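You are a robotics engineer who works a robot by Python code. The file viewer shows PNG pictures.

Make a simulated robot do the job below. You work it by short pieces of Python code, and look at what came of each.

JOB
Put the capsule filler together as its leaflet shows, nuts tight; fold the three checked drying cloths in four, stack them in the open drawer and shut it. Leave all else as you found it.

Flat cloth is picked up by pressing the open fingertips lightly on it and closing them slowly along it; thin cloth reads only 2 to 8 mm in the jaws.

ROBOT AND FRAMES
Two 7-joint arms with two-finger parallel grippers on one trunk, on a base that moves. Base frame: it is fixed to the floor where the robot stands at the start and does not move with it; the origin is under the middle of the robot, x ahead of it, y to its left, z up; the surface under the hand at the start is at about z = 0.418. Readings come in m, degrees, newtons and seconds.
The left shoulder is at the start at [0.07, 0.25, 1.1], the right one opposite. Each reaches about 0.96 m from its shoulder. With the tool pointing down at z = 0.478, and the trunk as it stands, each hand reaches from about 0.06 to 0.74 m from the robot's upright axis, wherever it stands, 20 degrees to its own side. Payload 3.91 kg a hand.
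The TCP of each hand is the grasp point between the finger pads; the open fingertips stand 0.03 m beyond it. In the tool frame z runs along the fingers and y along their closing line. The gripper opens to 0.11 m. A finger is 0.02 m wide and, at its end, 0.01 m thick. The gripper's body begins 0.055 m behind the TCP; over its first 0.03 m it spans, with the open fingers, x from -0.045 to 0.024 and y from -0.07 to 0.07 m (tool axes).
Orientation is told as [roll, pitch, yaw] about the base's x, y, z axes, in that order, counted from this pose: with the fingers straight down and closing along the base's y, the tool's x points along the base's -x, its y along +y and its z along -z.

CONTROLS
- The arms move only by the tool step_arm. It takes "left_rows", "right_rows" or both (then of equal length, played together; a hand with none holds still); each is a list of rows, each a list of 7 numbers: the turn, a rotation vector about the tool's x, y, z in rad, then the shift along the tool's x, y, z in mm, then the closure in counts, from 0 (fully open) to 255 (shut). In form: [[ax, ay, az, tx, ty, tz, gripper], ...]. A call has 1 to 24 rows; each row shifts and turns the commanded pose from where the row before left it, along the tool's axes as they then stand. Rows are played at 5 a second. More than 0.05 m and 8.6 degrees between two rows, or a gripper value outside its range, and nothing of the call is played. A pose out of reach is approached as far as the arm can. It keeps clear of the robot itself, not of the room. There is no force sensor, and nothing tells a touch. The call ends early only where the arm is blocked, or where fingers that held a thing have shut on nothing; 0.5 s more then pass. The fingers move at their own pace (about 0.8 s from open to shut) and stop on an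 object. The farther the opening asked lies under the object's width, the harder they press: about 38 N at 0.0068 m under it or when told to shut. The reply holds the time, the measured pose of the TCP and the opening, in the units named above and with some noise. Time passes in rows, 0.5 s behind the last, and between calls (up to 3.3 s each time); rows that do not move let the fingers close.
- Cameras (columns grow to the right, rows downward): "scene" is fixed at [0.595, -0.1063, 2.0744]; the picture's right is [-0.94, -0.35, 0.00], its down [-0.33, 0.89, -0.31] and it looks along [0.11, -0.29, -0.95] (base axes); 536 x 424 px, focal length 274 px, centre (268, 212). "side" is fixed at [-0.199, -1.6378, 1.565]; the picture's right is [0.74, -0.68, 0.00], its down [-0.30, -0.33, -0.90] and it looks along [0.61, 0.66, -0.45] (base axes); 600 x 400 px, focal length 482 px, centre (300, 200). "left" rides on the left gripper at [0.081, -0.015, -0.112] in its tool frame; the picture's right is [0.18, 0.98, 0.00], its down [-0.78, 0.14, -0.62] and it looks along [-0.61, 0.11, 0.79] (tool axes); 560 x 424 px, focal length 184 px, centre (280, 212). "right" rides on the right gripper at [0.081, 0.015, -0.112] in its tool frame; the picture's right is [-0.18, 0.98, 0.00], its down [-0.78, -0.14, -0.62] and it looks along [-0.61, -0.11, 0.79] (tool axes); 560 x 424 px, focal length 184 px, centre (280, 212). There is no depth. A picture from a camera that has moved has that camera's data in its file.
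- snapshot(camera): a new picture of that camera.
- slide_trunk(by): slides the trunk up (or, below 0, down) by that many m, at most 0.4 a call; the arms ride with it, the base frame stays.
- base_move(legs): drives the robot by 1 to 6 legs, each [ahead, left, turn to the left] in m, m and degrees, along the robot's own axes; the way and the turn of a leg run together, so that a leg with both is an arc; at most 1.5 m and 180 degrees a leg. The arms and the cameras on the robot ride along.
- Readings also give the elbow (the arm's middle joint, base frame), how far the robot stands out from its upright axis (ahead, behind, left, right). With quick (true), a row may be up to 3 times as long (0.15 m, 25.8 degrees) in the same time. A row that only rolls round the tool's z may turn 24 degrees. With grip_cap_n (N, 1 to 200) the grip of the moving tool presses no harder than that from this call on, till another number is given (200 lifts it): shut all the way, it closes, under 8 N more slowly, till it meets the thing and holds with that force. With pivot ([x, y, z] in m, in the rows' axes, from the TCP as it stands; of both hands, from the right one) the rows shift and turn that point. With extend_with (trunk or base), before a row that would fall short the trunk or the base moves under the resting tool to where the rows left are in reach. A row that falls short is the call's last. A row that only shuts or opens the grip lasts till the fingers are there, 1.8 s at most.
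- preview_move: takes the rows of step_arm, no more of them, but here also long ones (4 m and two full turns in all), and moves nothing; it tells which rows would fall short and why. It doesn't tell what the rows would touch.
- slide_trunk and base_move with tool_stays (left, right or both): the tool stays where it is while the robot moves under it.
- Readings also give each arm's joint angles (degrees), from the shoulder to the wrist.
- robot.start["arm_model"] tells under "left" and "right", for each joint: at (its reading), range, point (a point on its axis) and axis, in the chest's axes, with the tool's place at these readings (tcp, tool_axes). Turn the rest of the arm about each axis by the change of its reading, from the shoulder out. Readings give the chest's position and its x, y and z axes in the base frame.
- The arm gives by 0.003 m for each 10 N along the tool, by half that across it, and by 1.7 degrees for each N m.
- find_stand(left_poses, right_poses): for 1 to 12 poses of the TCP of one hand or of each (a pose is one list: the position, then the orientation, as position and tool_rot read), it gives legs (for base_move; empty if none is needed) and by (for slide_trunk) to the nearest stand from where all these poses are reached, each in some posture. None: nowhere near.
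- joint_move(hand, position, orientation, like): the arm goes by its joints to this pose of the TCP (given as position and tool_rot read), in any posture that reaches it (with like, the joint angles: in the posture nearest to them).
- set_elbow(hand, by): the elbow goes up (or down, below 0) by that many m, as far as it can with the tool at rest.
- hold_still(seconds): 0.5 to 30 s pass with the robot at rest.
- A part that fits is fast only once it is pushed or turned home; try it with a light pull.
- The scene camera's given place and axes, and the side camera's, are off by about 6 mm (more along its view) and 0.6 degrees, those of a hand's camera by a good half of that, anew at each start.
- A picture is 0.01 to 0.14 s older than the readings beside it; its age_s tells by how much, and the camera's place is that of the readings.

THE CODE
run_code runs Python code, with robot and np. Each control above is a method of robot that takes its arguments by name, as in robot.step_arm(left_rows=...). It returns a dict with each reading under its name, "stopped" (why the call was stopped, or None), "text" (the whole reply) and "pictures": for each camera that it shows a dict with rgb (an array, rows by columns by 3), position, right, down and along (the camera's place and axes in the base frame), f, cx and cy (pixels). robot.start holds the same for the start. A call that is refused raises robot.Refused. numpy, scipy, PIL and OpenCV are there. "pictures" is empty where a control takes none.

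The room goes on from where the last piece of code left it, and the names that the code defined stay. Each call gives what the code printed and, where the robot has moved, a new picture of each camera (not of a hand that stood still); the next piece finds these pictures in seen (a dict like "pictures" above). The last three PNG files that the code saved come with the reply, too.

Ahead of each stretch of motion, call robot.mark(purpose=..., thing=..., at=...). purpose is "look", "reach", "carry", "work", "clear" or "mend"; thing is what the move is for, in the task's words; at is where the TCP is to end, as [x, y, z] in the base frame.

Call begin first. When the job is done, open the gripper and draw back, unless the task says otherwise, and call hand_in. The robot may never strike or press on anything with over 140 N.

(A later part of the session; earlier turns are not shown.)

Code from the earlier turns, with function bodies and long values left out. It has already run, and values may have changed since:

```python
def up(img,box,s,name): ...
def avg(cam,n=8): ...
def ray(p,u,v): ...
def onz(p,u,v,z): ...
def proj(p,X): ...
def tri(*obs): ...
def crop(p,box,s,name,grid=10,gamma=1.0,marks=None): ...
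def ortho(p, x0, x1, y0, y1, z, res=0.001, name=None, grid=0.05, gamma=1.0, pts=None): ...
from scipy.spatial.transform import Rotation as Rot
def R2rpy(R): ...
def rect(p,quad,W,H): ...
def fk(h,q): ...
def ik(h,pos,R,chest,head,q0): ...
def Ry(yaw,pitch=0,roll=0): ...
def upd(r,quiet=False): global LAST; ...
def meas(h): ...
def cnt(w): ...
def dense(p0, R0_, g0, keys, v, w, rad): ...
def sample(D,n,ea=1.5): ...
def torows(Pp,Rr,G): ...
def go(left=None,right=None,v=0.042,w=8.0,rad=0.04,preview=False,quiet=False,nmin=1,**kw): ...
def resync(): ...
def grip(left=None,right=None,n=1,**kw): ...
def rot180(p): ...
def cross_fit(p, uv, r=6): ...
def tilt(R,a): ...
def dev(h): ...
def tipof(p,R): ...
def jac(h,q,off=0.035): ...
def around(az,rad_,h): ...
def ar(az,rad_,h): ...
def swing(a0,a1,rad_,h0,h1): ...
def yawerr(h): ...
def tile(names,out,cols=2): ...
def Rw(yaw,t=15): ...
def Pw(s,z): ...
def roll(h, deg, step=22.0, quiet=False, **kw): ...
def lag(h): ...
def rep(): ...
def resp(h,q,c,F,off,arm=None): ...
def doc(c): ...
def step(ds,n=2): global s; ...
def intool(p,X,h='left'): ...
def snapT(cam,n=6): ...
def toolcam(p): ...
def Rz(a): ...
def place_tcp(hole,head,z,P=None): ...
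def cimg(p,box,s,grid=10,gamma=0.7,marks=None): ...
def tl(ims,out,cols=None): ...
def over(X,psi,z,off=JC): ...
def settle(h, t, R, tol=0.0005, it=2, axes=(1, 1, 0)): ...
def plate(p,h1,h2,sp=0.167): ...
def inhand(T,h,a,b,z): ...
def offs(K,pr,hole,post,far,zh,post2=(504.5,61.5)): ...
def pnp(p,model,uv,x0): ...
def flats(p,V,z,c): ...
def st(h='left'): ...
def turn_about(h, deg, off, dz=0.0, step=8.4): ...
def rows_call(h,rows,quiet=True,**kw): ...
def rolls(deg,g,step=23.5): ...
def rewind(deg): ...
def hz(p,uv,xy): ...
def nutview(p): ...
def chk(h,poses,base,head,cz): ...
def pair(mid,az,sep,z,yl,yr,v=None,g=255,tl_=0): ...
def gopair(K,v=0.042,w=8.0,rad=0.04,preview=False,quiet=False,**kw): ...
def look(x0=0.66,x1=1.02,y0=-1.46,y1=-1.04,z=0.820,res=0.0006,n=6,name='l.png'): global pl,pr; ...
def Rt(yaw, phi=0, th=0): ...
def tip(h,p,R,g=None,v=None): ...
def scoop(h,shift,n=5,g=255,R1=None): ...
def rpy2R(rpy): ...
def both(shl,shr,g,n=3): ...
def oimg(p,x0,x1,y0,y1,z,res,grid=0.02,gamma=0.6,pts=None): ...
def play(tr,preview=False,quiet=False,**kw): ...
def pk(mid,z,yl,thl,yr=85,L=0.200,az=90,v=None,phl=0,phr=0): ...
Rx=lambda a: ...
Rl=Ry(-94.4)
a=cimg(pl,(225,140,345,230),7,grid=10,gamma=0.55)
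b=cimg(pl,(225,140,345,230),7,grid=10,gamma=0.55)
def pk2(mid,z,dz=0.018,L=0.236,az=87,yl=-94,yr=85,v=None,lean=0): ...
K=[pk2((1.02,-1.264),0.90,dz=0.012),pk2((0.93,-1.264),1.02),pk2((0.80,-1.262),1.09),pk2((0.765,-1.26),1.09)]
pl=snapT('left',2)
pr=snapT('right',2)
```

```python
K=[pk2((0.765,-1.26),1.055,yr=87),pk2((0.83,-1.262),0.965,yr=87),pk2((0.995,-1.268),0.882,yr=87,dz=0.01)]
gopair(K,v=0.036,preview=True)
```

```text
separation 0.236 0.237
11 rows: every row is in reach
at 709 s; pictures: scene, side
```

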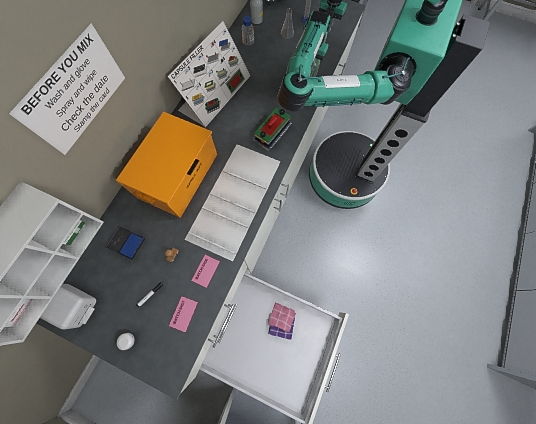

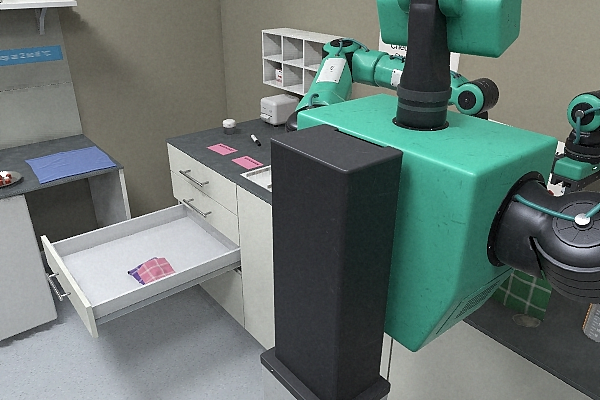

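```python
robot.mark(purpose='work',thing='green drying cloth',at=K[-1][0][0].round(3).tolist())
r=gopair(K,v=0.036,quiet=True); st('left'); st('right')
look(0.68,1.08,-1.46,-1.06)
```

```text
separation 0.236 0.237
t 711.5 pos [1.0019, -1.1512, 0.9103] rot [0.1, -0.1, -93.8] dev [ 0.7 -1.   0.3] lag [-0.1 -0.1 -0.2] w 0.0024 j7 -34.9
t 711.5 pos [0.9885, -1.3865, 0.9241] rot [0.1, 0.2, 86.9] dev [-0.3 -0.7  0.6] lag [-0.1  0.2  0.1] w 0.0018 j7 145.5
at 712 s; pictures: scene, right, left, side, l.png
```

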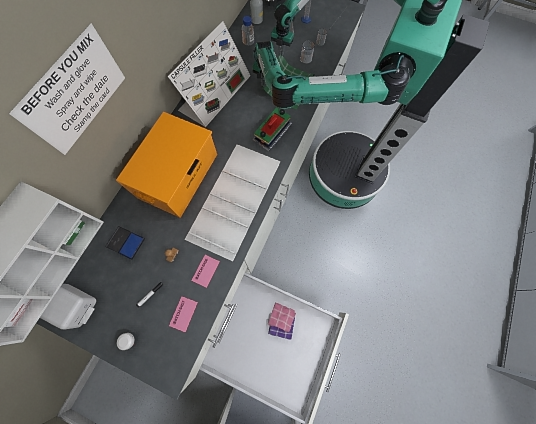

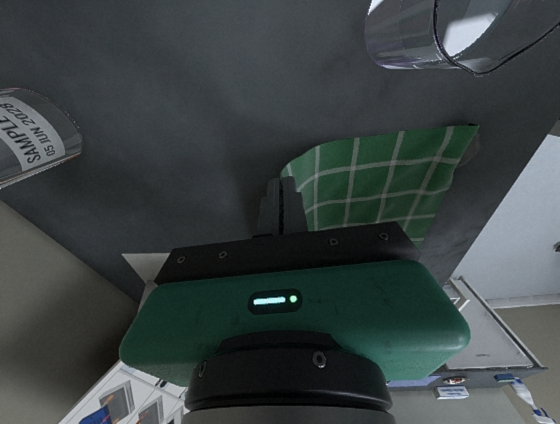

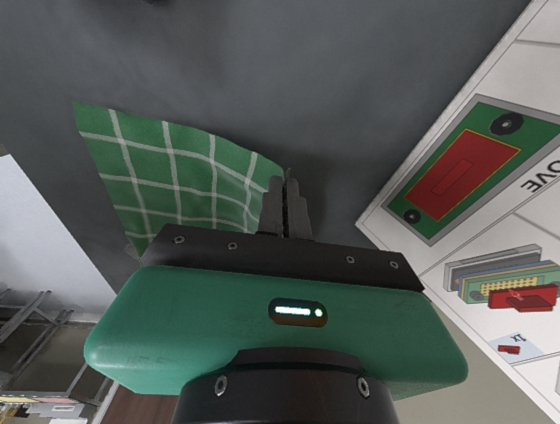

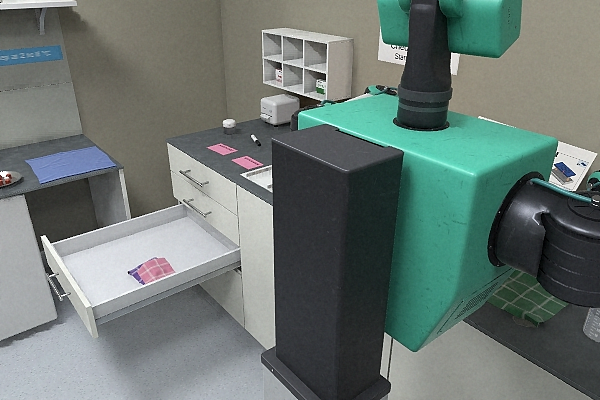

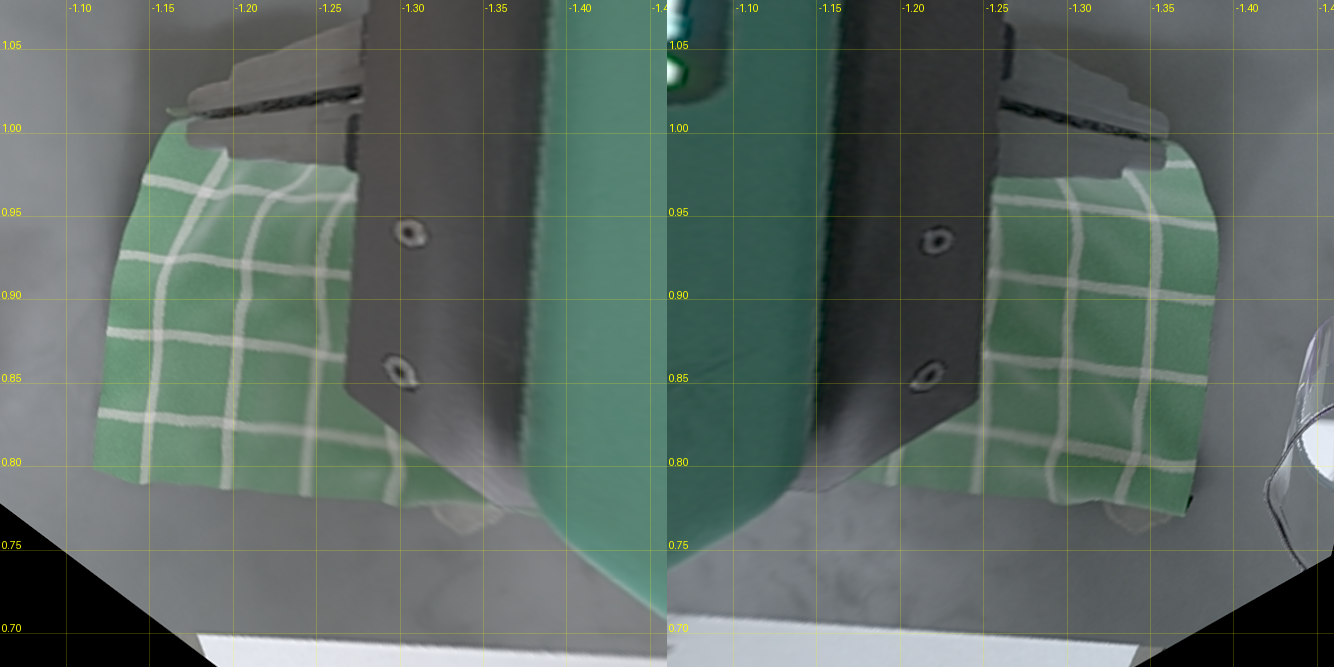

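```python
RLf=Ry(-95); RRf=Ry(88)
K=[(tip('left',(0.95,-1.145,0.905),RLf,255),tip('right',(0.925,-1.377,0.915),RRf,255)),
   (tip('left',(0.875,-1.138,0.878),RLf,255),tip('right',(0.84,-1.368,0.884),RRf,255)),
   (tip('left',(0.824,-1.133,0.831),RLf,255,0.02),tip('right',(0.782,-1.362,0.829),RRf,255,0.02))]
gopair(K,v=0.032,rad=0.035,preview=True)
```

```text
separation 0.233 0.236
11 rows: every row is in reach
at 712 s; pictures: scene, side
```

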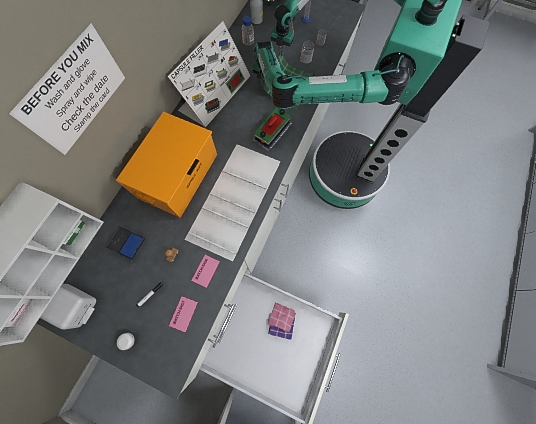

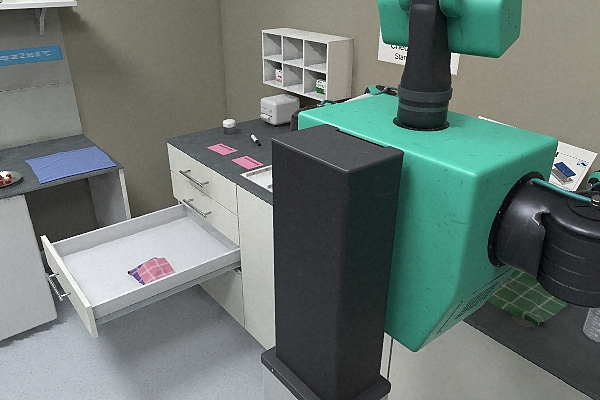

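```python
robot.mark(purpose='work',thing='green drying cloth',at=K[-1][0][0].round(3).tolist())
r=gopair(K,v=0.032,rad=0.035,quiet=True); st('left'); st('right')
pl=snapT('left',5); pr=snapT('right',5)
tl([oimg(pl,0.74,0.96,-1.27,-1.07,0.82,0.00028,grid=0.02),oimg(pr,0.74,0.96,-1.44,-1.24,0.82,0.00028,grid=0.02)],'a.png')
```

```text
separation 0.233 0.236
t 715.6 pos [0.8248, -1.1342, 0.8638] rot [0.3, -0.2, -95.1] dev [ 0.8 -1.2 -0.2] lag [-0.3 -0.2  0.1] w 0.0024 j7 -11.1
t 715.6 pos [0.7816, -1.3616, 0.8658] rot [-0.1, 0.0, 87.7] dev [-0.4  0.4  0.3] lag [0.1 0.  0.3] w 0.0018 j7 167.3
at 716 s; pictures: scene, right, left, side, a.png
```

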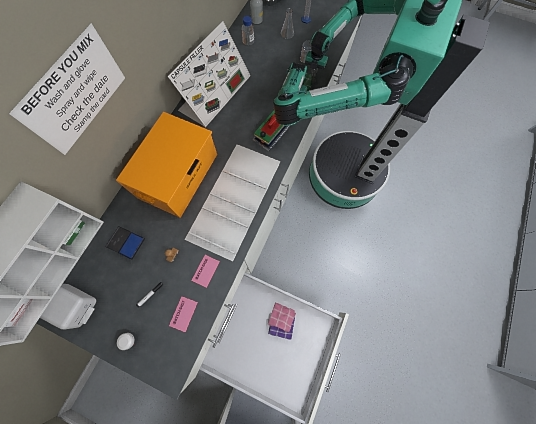

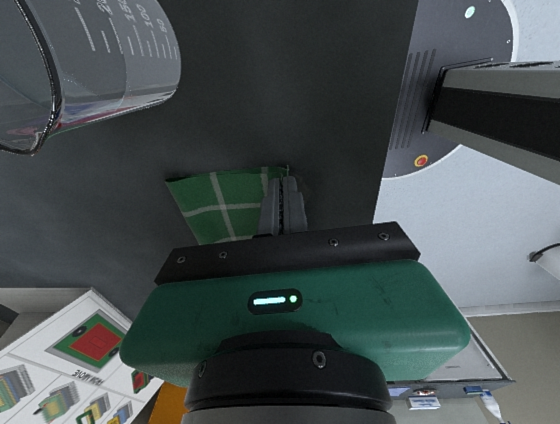

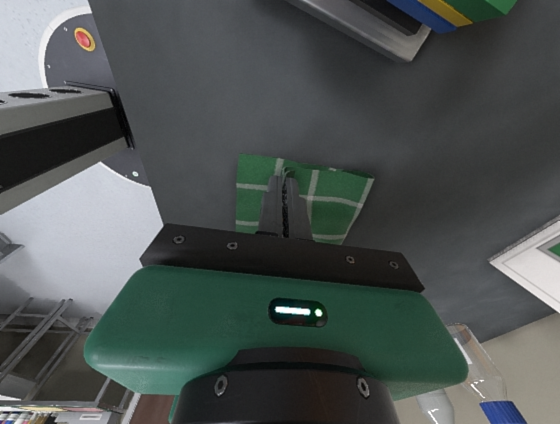

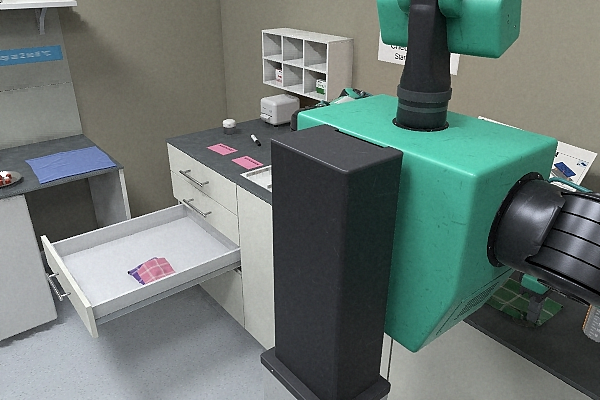

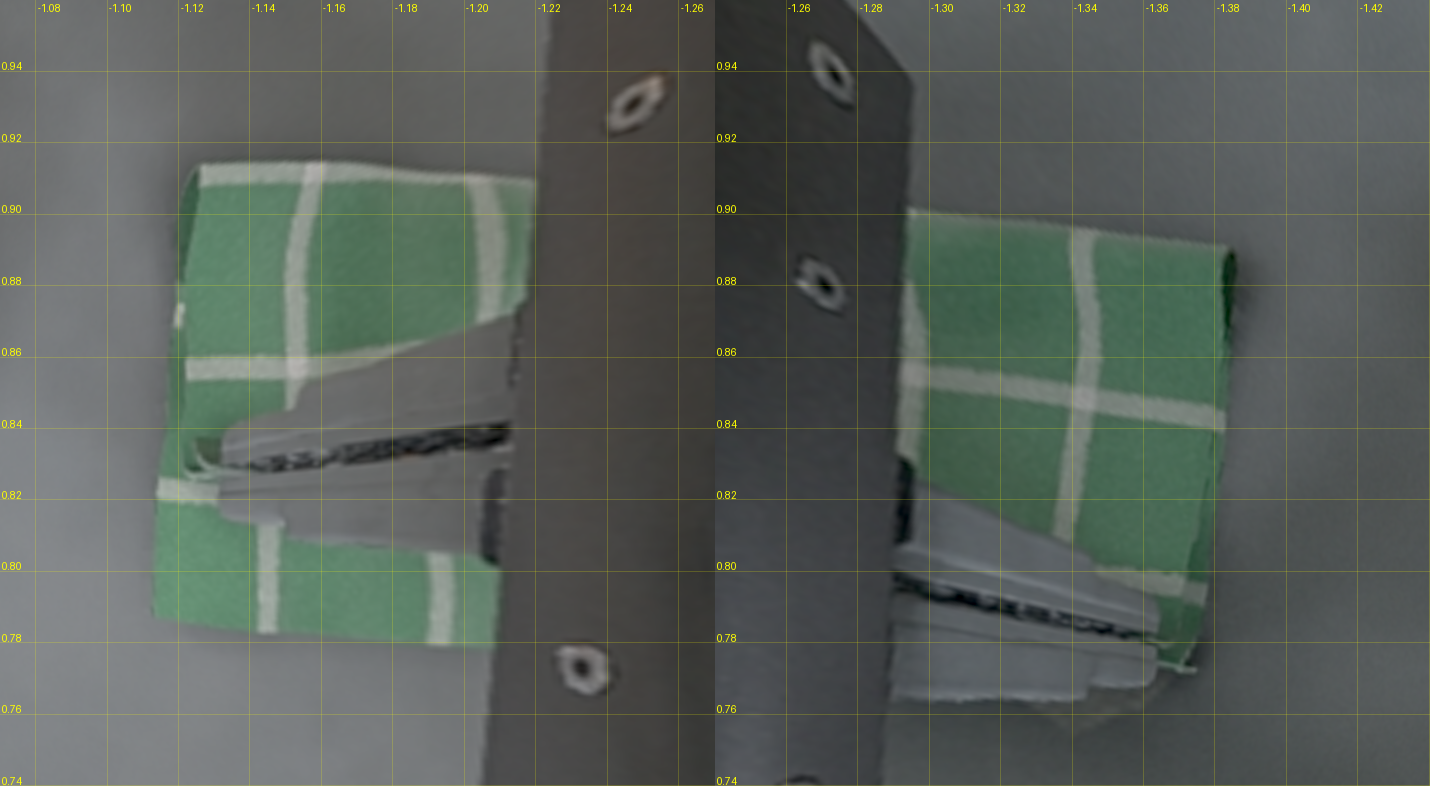

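```python
pr=snapT('right',10); pd=avg('side',10)
tl([cimg(pr,(250,150,320,210),12,grid=10,gamma=0.45),cimg(pd,(490,275,570,335),11,gamma=0.7)],'a.png')
```

```text
at 716 s; pictures: a.png
```

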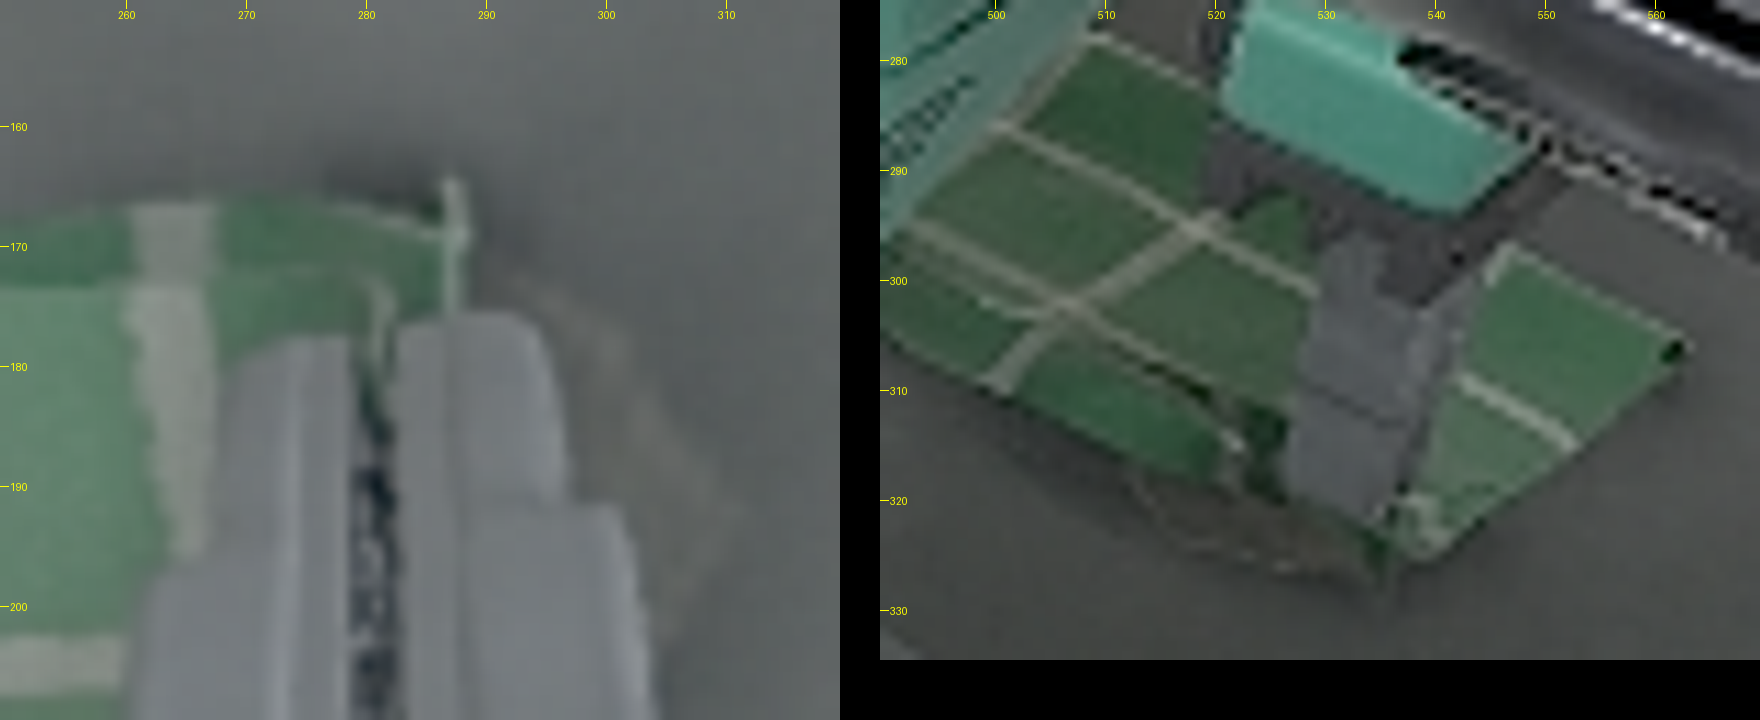

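```python
robot.mark(purpose='clear',thing='green drying cloth',at=[0.80,-1.125,0.92])
KL=[tip('left',(0.818,-1.133,0.829),RLf,cnt(0.012),0.006),tip('left',(0.778,-1.129,0.827),RLf,cnt(0.022),0.016),tip('left',(0.785,-1.118,0.865),RLf,cnt(0.035),0.03),tip('left',(0.835,-1.125,0.895),Ry(-88),cnt(0.045),0.03)]
KR=[tip('right',(0.779,-1.362,0.829),RRf,cnt(0.012),0.003),tip('right',(0.762,-1.361,0.830),RRf,cnt(0.022),0.007),tip('right',(0.755,-1.362,0.875),RRf,cnt(0.03),0.035),tip('right',(0.765,-1.365,0.93),Ry(90),cnt(0.03),0.03)]
go(left=KL,right=KR,rad=0.012,preview=True)
```

```text
9 rows: every row is in reach
at 716 s; pictures: scene, side
```

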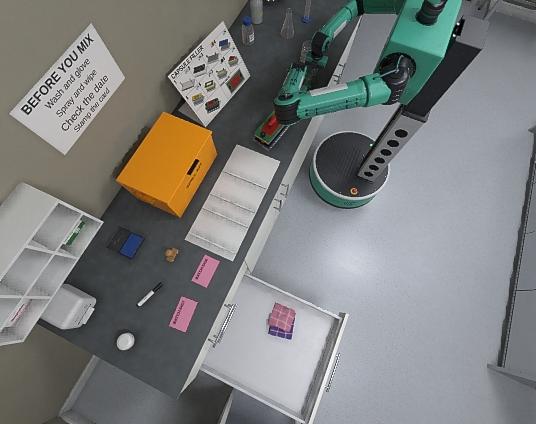

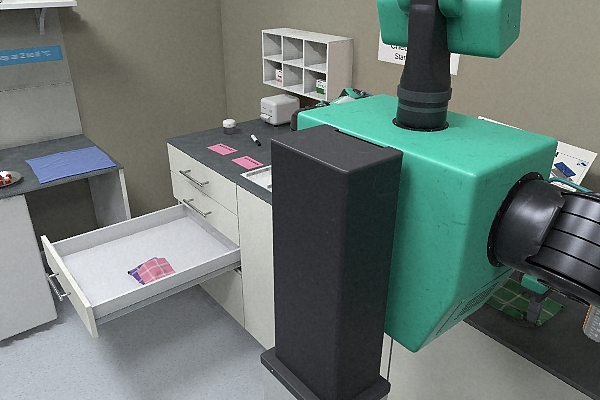

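```python
both((-0.004,0,-0.001),(-0.002,0,0),cnt(0.012),n=2)
r=go(left=KL[1:],right=KR[1:],rad=0.012,quiet=True); st('left'); st('right')
look(0.70,0.98,-1.44,-1.06,res=0.00045)
```

```text
t 718.7 pos [0.8359, -1.1264, 0.9284] rot [0.3, 0.0, -88.0] dev [ 0.9 -1.4  0.4] lag [-0.3 -0.   0. ] w 0.0432 j7 -6.8
t 718.7 pos [0.7651, -1.3641, 0.9677] rot [-0.1, 0.0, 89.9] dev [0.1 0.9 1.2] lag [0.1 0.  0.1] w 0.0297 j7 171.3
at 719 s; pictures: scene, right, left, side, l.png
```

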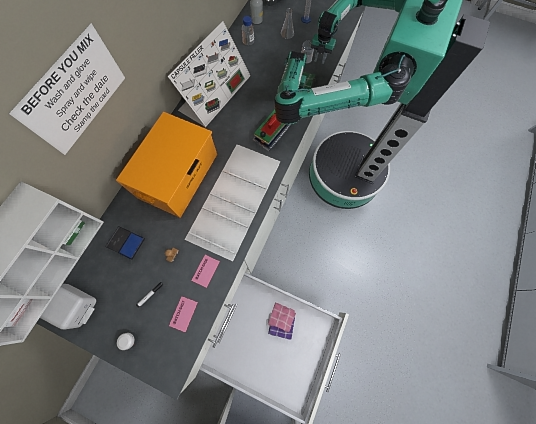

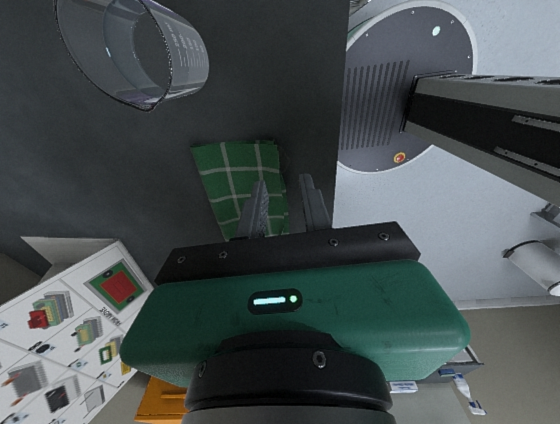

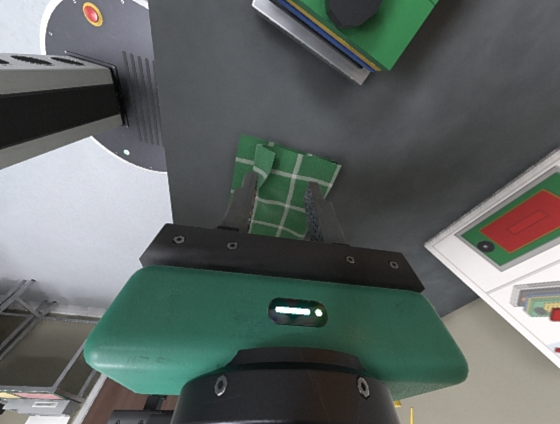

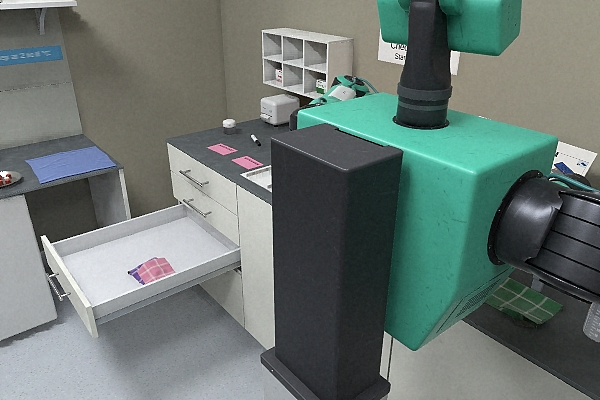

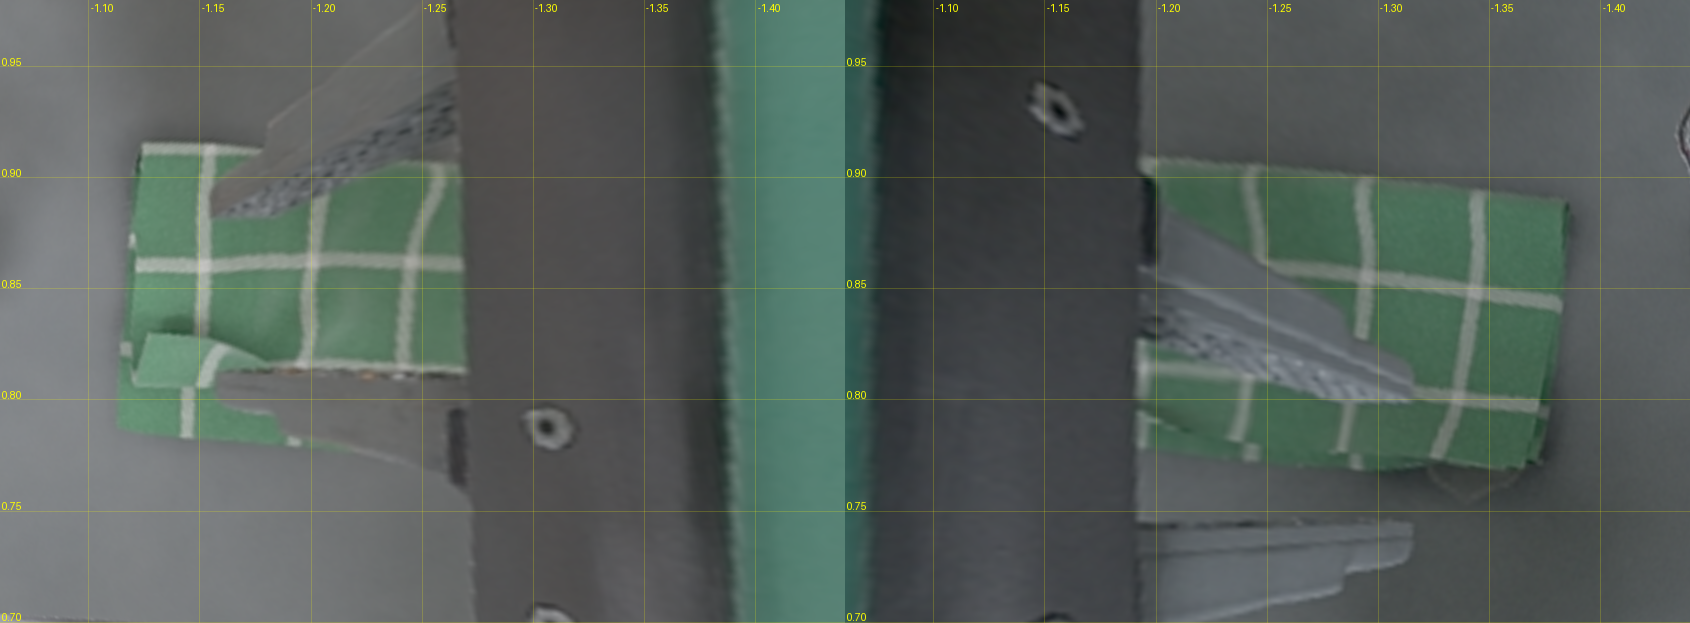

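```python
RLf=Ry(-92)
KL=[tip('left',(0.852,-1.138,0.85),RLf,cnt(0.004),0.025),tip('left',(0.848,-1.138,0.8228),RLf,cnt(0.004),0.012),tip('left',(0.765,-1.134,0.8228),RLf,cnt(0.004),0.014),tip('left',(0.775,-1.125,0.86),RLf,cnt(0.02),0.025),tip('left',(0.825,-1.12,0.895),Ry(-75),cnt(0.045),0.03)]
KR=[((0.745,-1.42,1.02),Ry(95),None,None),((0.72,-1.555,1.04),Ry(100),None,None)]
go(left=KL,right=KR,rad=0.008,preview=True)
```

```text
15 rows: every row is in reach
at 719 s; pictures: scene, side
```

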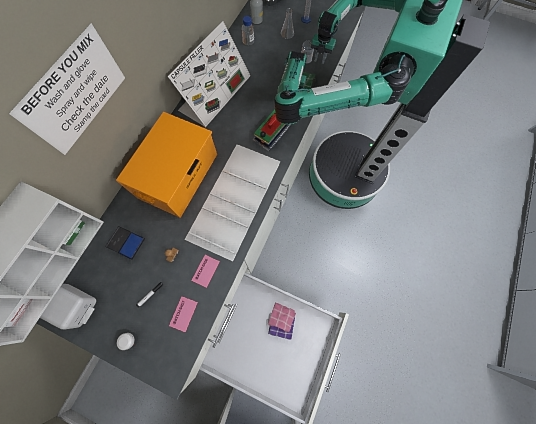

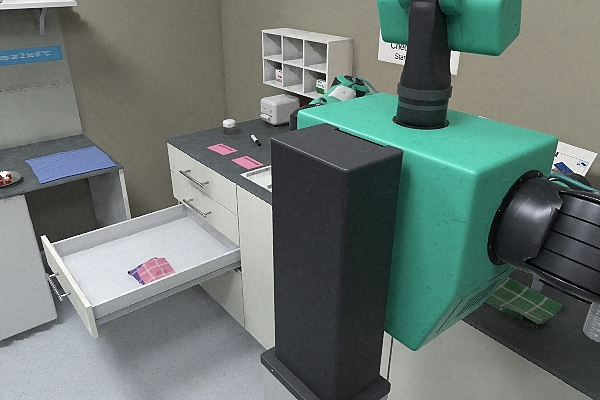

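```python
robot.mark(purpose='mend',thing='green drying cloth',at=[0.765,-1.134,0.856])
r=go(left=KL,right=KR,rad=0.008,quiet=True); st('left'); st('right')
pl=snapT('left',8); pd=avg('side',6)
tl([oimg(pl,0.72,0.96,-1.30,-1.06,0.82,0.0003,grid=0.02),cimg(pd,(470,260,580,345),8,gamma=0.7)],'a.png')
```

```text
t 722.7 pos [0.8256, -1.1206, 0.9276] rot [0.2, 0.0, -75.1] dev [ 0.6 -0.6 -0.4] lag [-0.2 -0.   0.1] w 0.045 j7 6.7
t 722.7 pos [0.7198, -1.555, 1.0403] rot [0.1, 0.1, 99.6] dev [-0.2  0.   0.3] lag [-0.1  0.1  0.4] w 0.0297 j7 144.2
at 723 s; pictures: scene, right, left, side, a.png
```

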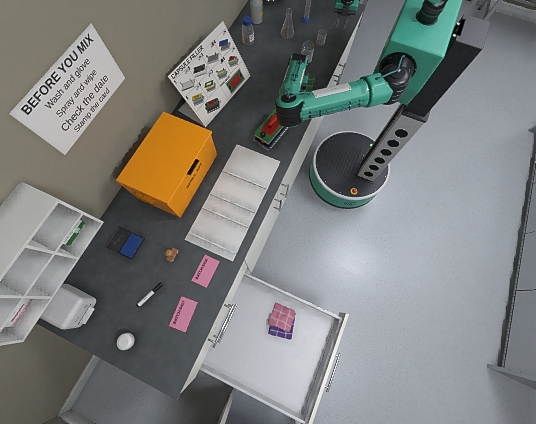

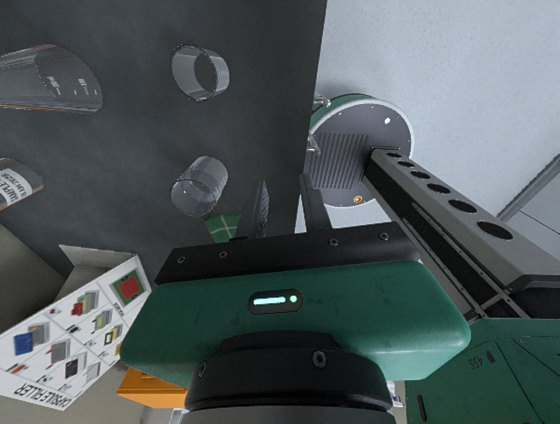

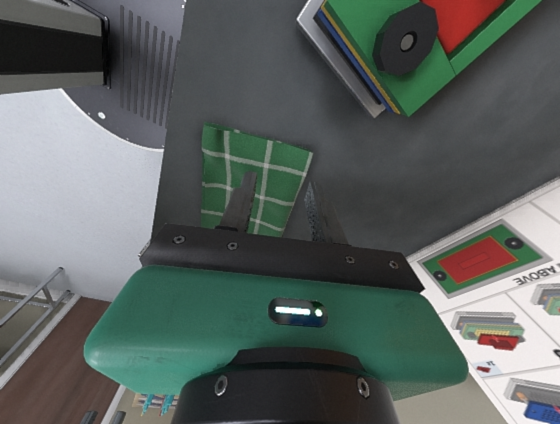

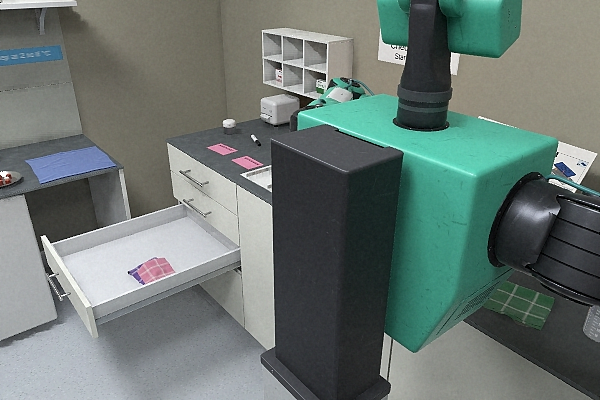

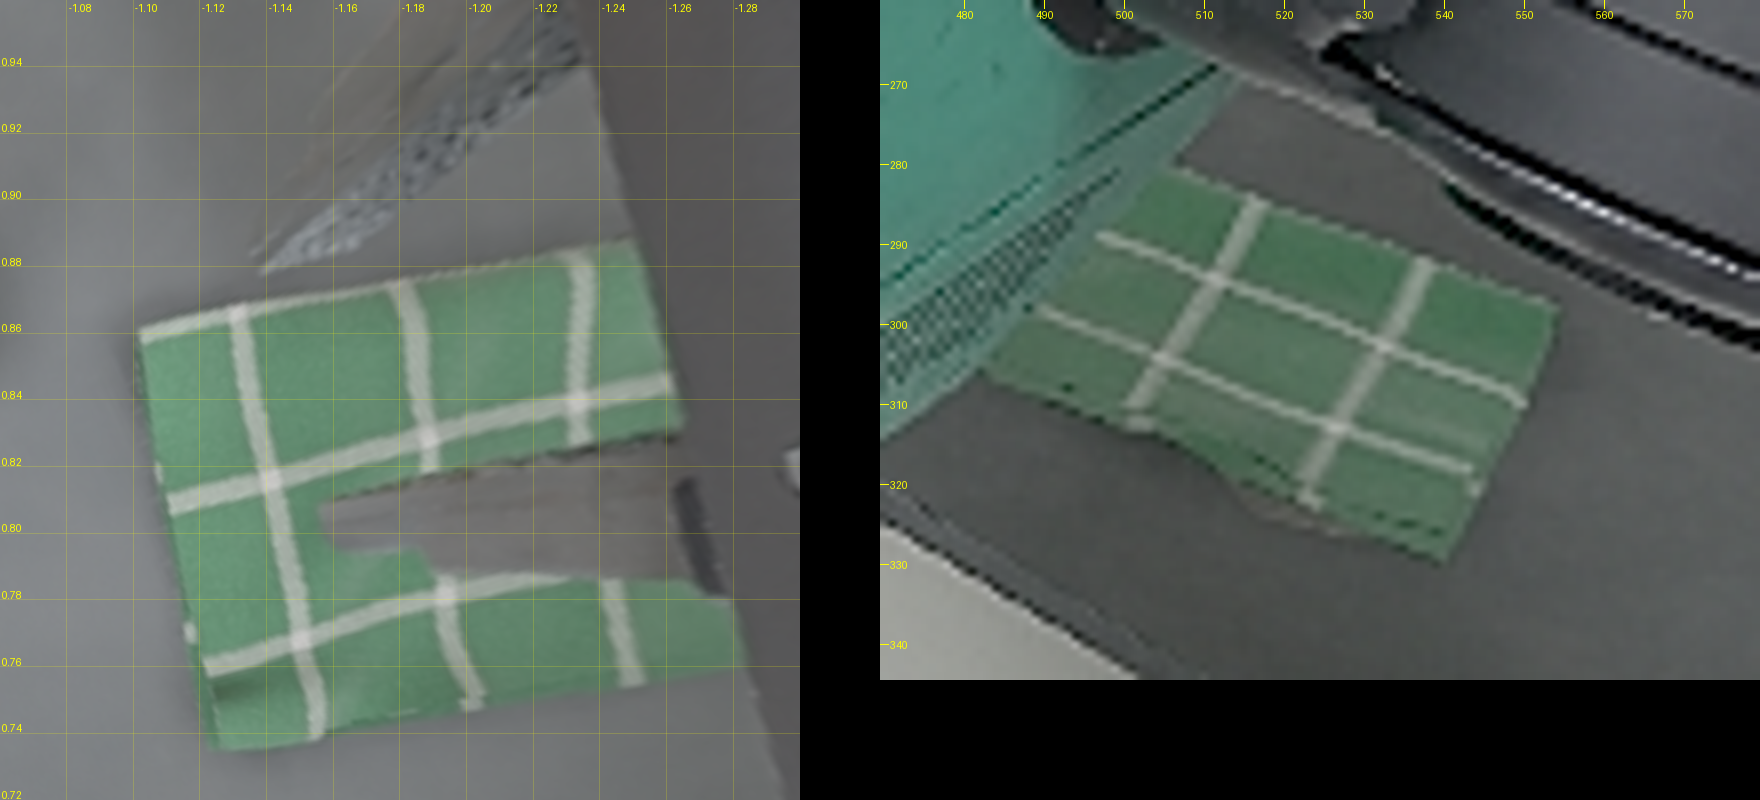

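```python
print('frame corner',[onz(pl,405,117,z).round(3) for z in (0.88,0.895)],'tray',onz(pl,381,117,0.83).round(3),onz(pl,297,20,0.83).round(3),'nut',onz(pl,405,75,0.914).round(3),'frame2',onz(pl,325,8,0.895).round(3))
print('side: right end',onz(pd,554,298,0.825).round(3),onz(pd,540,330,0.818).round(3))
pr=snapT('right',8); ps=avg('scene',6)
tl([oimg(pd,0.70,0.96,-1.42,-1.18,0.82,0.0004,grid=0.02),oimg(pr,0.70,0.96,-1.42,-1.18,0.82,0.0004,grid=0.02),cimg(pl,(190,110,260,170),9,gamma=0.5)],'a.png')
```

```text
frame corner [array([ 0.893, -1.031,  0.88 ]), array([ 0.884, -1.033,  0.895])] tray [ 0.903 -1.037  0.83 ] [ 0.791 -1.012  0.83 ] nut [ 0.855 -1.019  0.914] frame2 [ 0.802 -1.012  0.895]
side: right end [ 0.9   -1.361  0.825] [ 0.77  -1.385  0.818]
at 723 s; pictures: a.png
```

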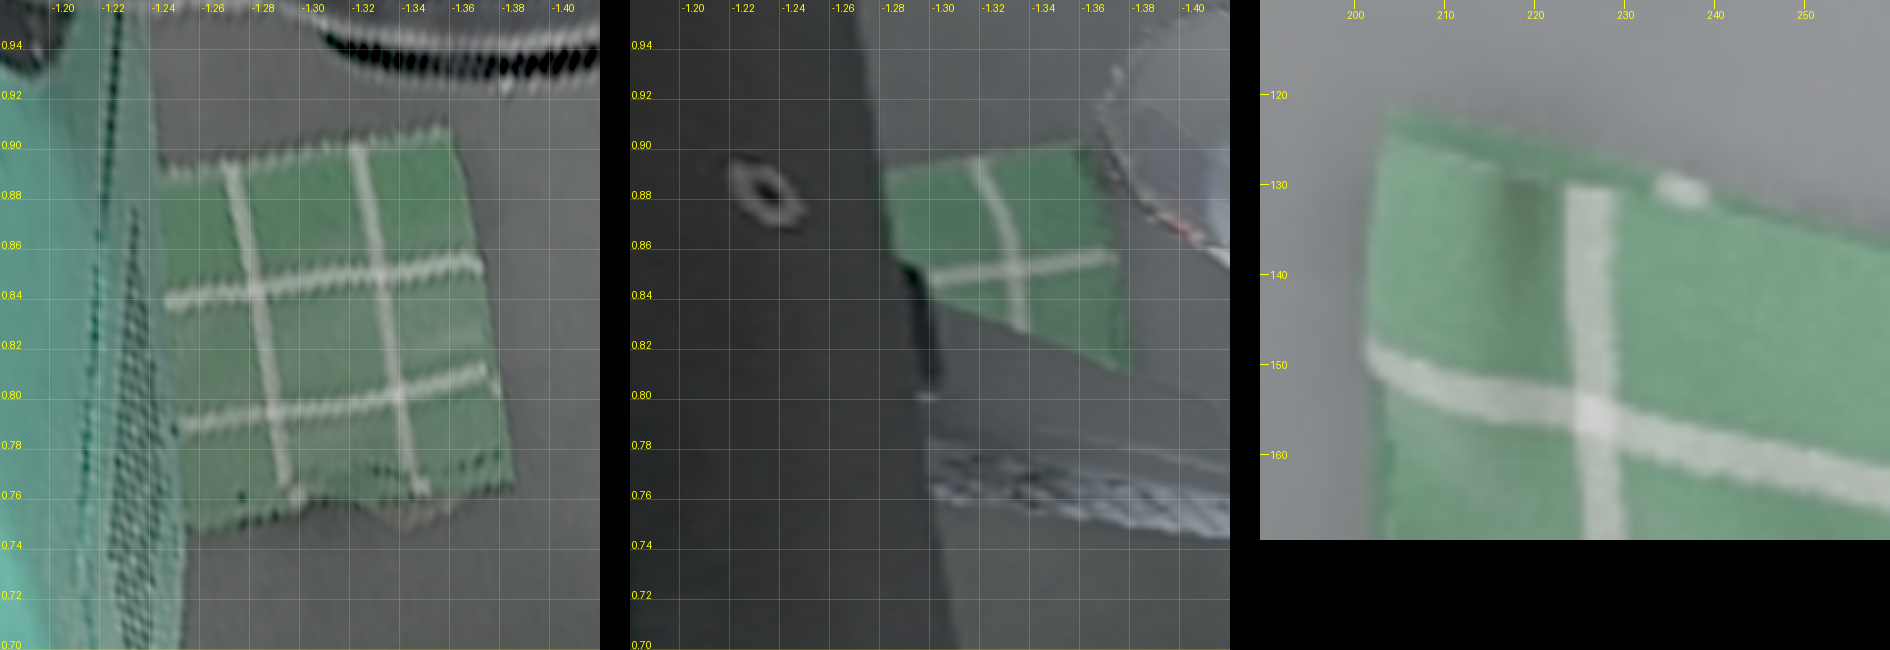

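```python
YW=8.5
n=np.array([np.cos(np.radians(YW+90)),np.sin(np.radians(YW+90)),0]); Ml=np.array([0.798,-1.1112,0]); Mr=np.array([0.836,-1.374,0])
c=Ml+n*(0.005-0.0225); Rs=Rt(YW,-4)
K=[tip('left',c+[0,0,0.875],Rt(-20,-3),cnt(0.045)),tip('left',c+[0,0,0.85],Rs,cnt(0.045),0.02),tip('left',c+[0,0,0.8165],Rs,None,0.014)]
go(left=K,rad=0.015,w=8.3,preview=True)
```

```text
14 rows: every row is in reach
at 723 s; pictures: scene, side
```

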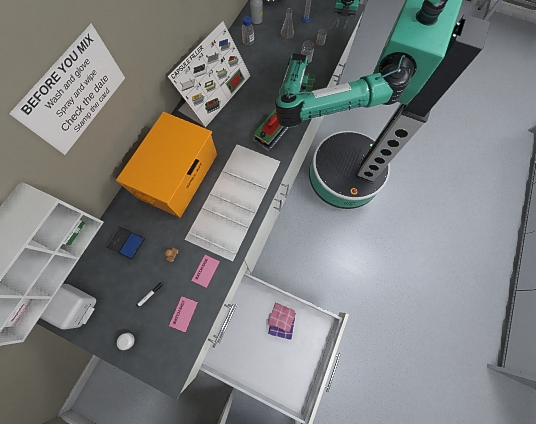

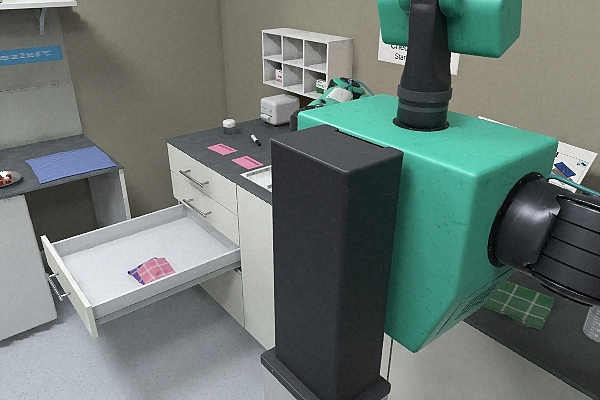

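```python
robot.mark(purpose='reach',thing='green drying cloth',at=K[-1][0].round(3).tolist())
r=go(left=K,rad=0.015,w=8.3,quiet=True); st('left')
pl=snapT('left',5); cimg(pl,(200,90,370,240),6,grid=10,gamma=0.55).save('a.png')
```

```text
t 725.8 pos [0.8013, -1.1272, 0.8513] rot [-3.9, -0.4, 8.6] dev [ 1.1 -1.   1.9] lag [-0.1  -0.41 -0.07] w 0.0453 j7 91.6
at 726 s; pictures: scene, left, side, a.png
```

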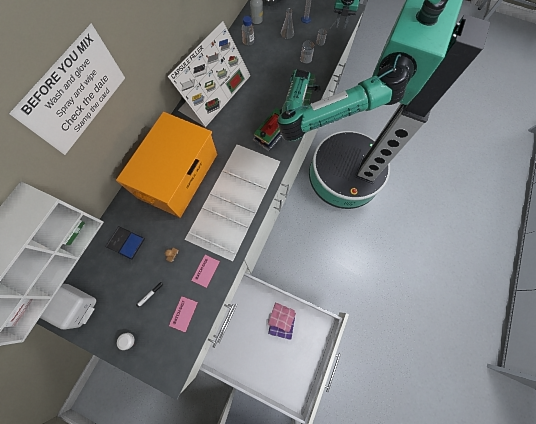

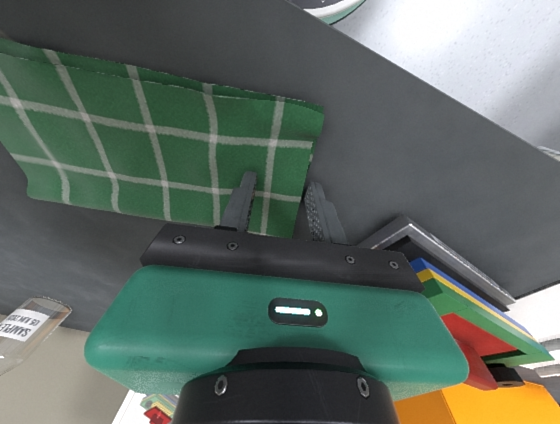

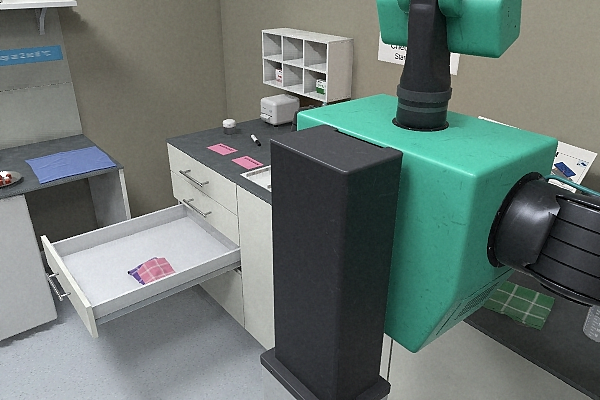

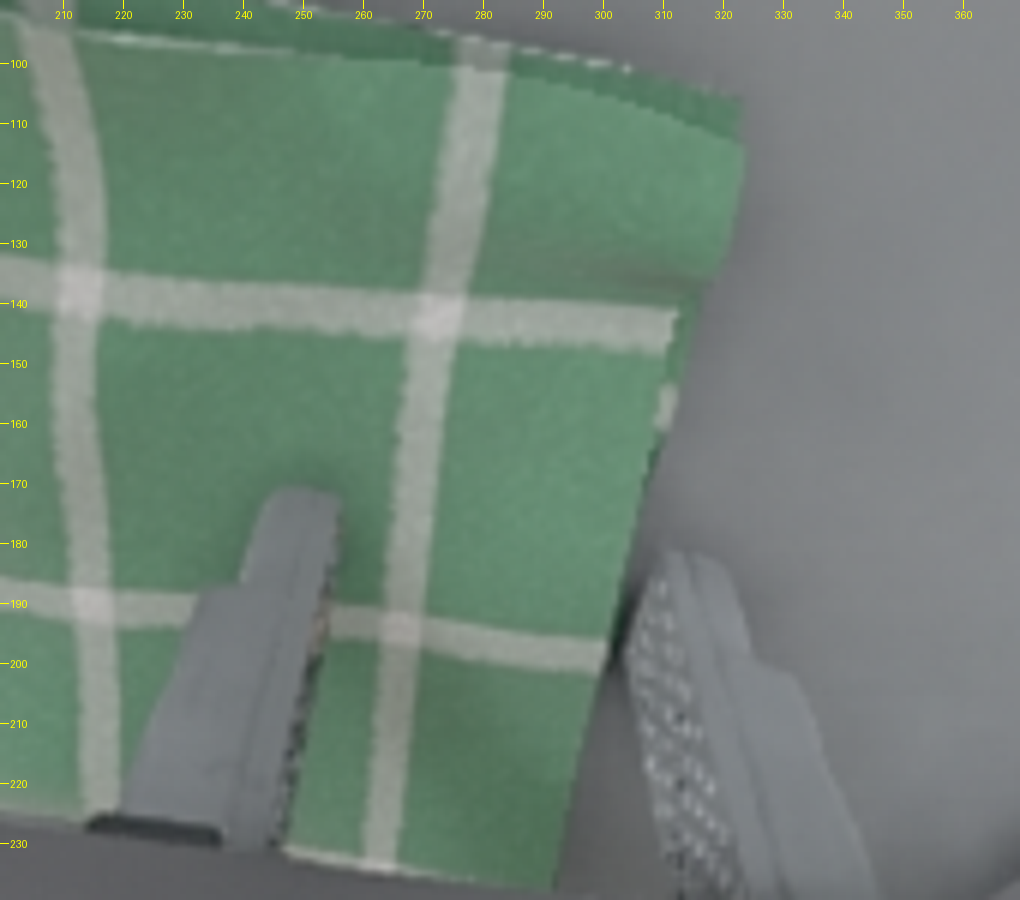

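```python
pl0=pl
r=scoop('left',-n*0.02); st('left')
pl=snapT('left',5)
tl([cimg(pl,(200,90,370,240),5,grid=10,gamma=0.55),oimg(pl,0.70,0.94,-1.42,-1.08,0.82,0.0004,grid=0.02)],'a.png')
```

```text
t 727.3 pos [0.805, -1.1476, 0.8507] rot [-4.0, -0.2, 8.6] dev [ 1.8 -1.6  1.3] lag [-0.   -0.21 -0.09] w 0.0045 j7 93.1
at 727 s; pictures: scene, left, side, a.png
```

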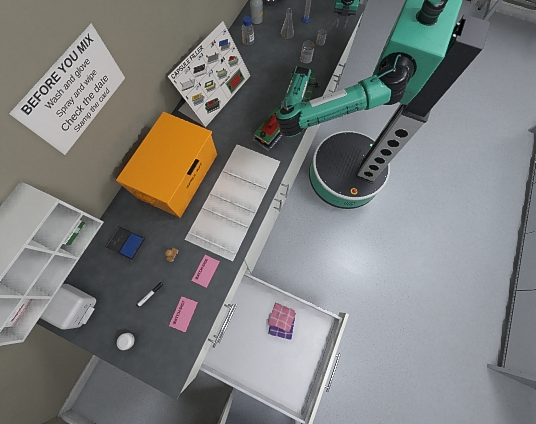

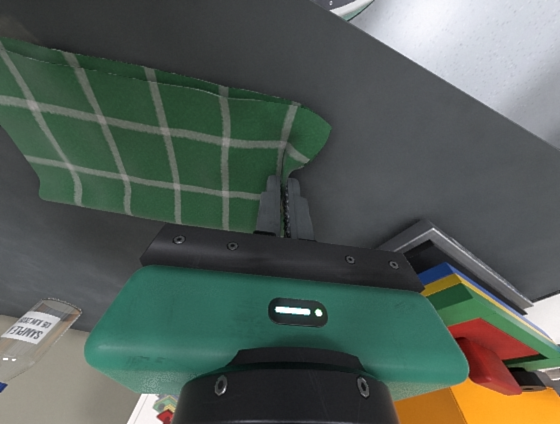

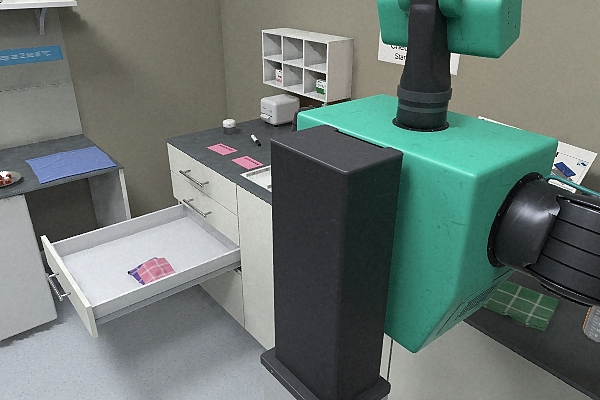

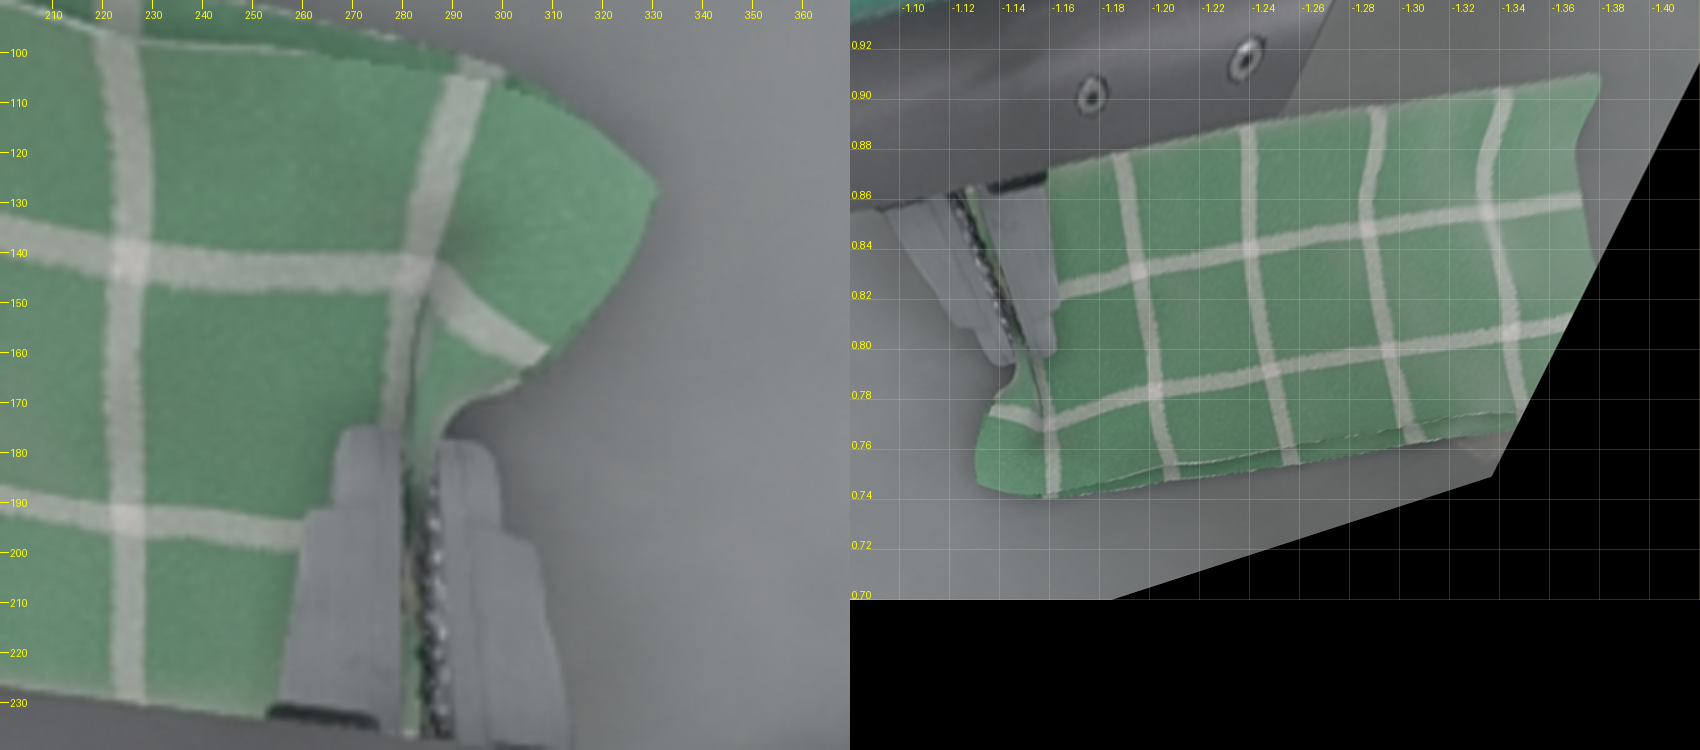

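```python
ax=(Mr+[0.002,-0.003,0]-Ml); Ls=np.linalg.norm(ax); ax/=Ls; print(Ls)
P=lambda s,z: Ml+ax*s+[0,0,z]
K=[tip('left',P(0.07,0.877),Rt(YW,0),255,0.028),tip('left',P(0.135,0.912),Rt(YW,5),255,0.028),tip('left',P(0.195,0.89),Rt(YW,10),255,0.028),tip('left',P(Ls-0.034,0.846),Rt(YW,12),255,0.02)]
go(left=K,rad=0.03,preview=True)
```

```text
0.2687929314546795
12 rows: every row is in reach
at 727 s; pictures: scene, side
```

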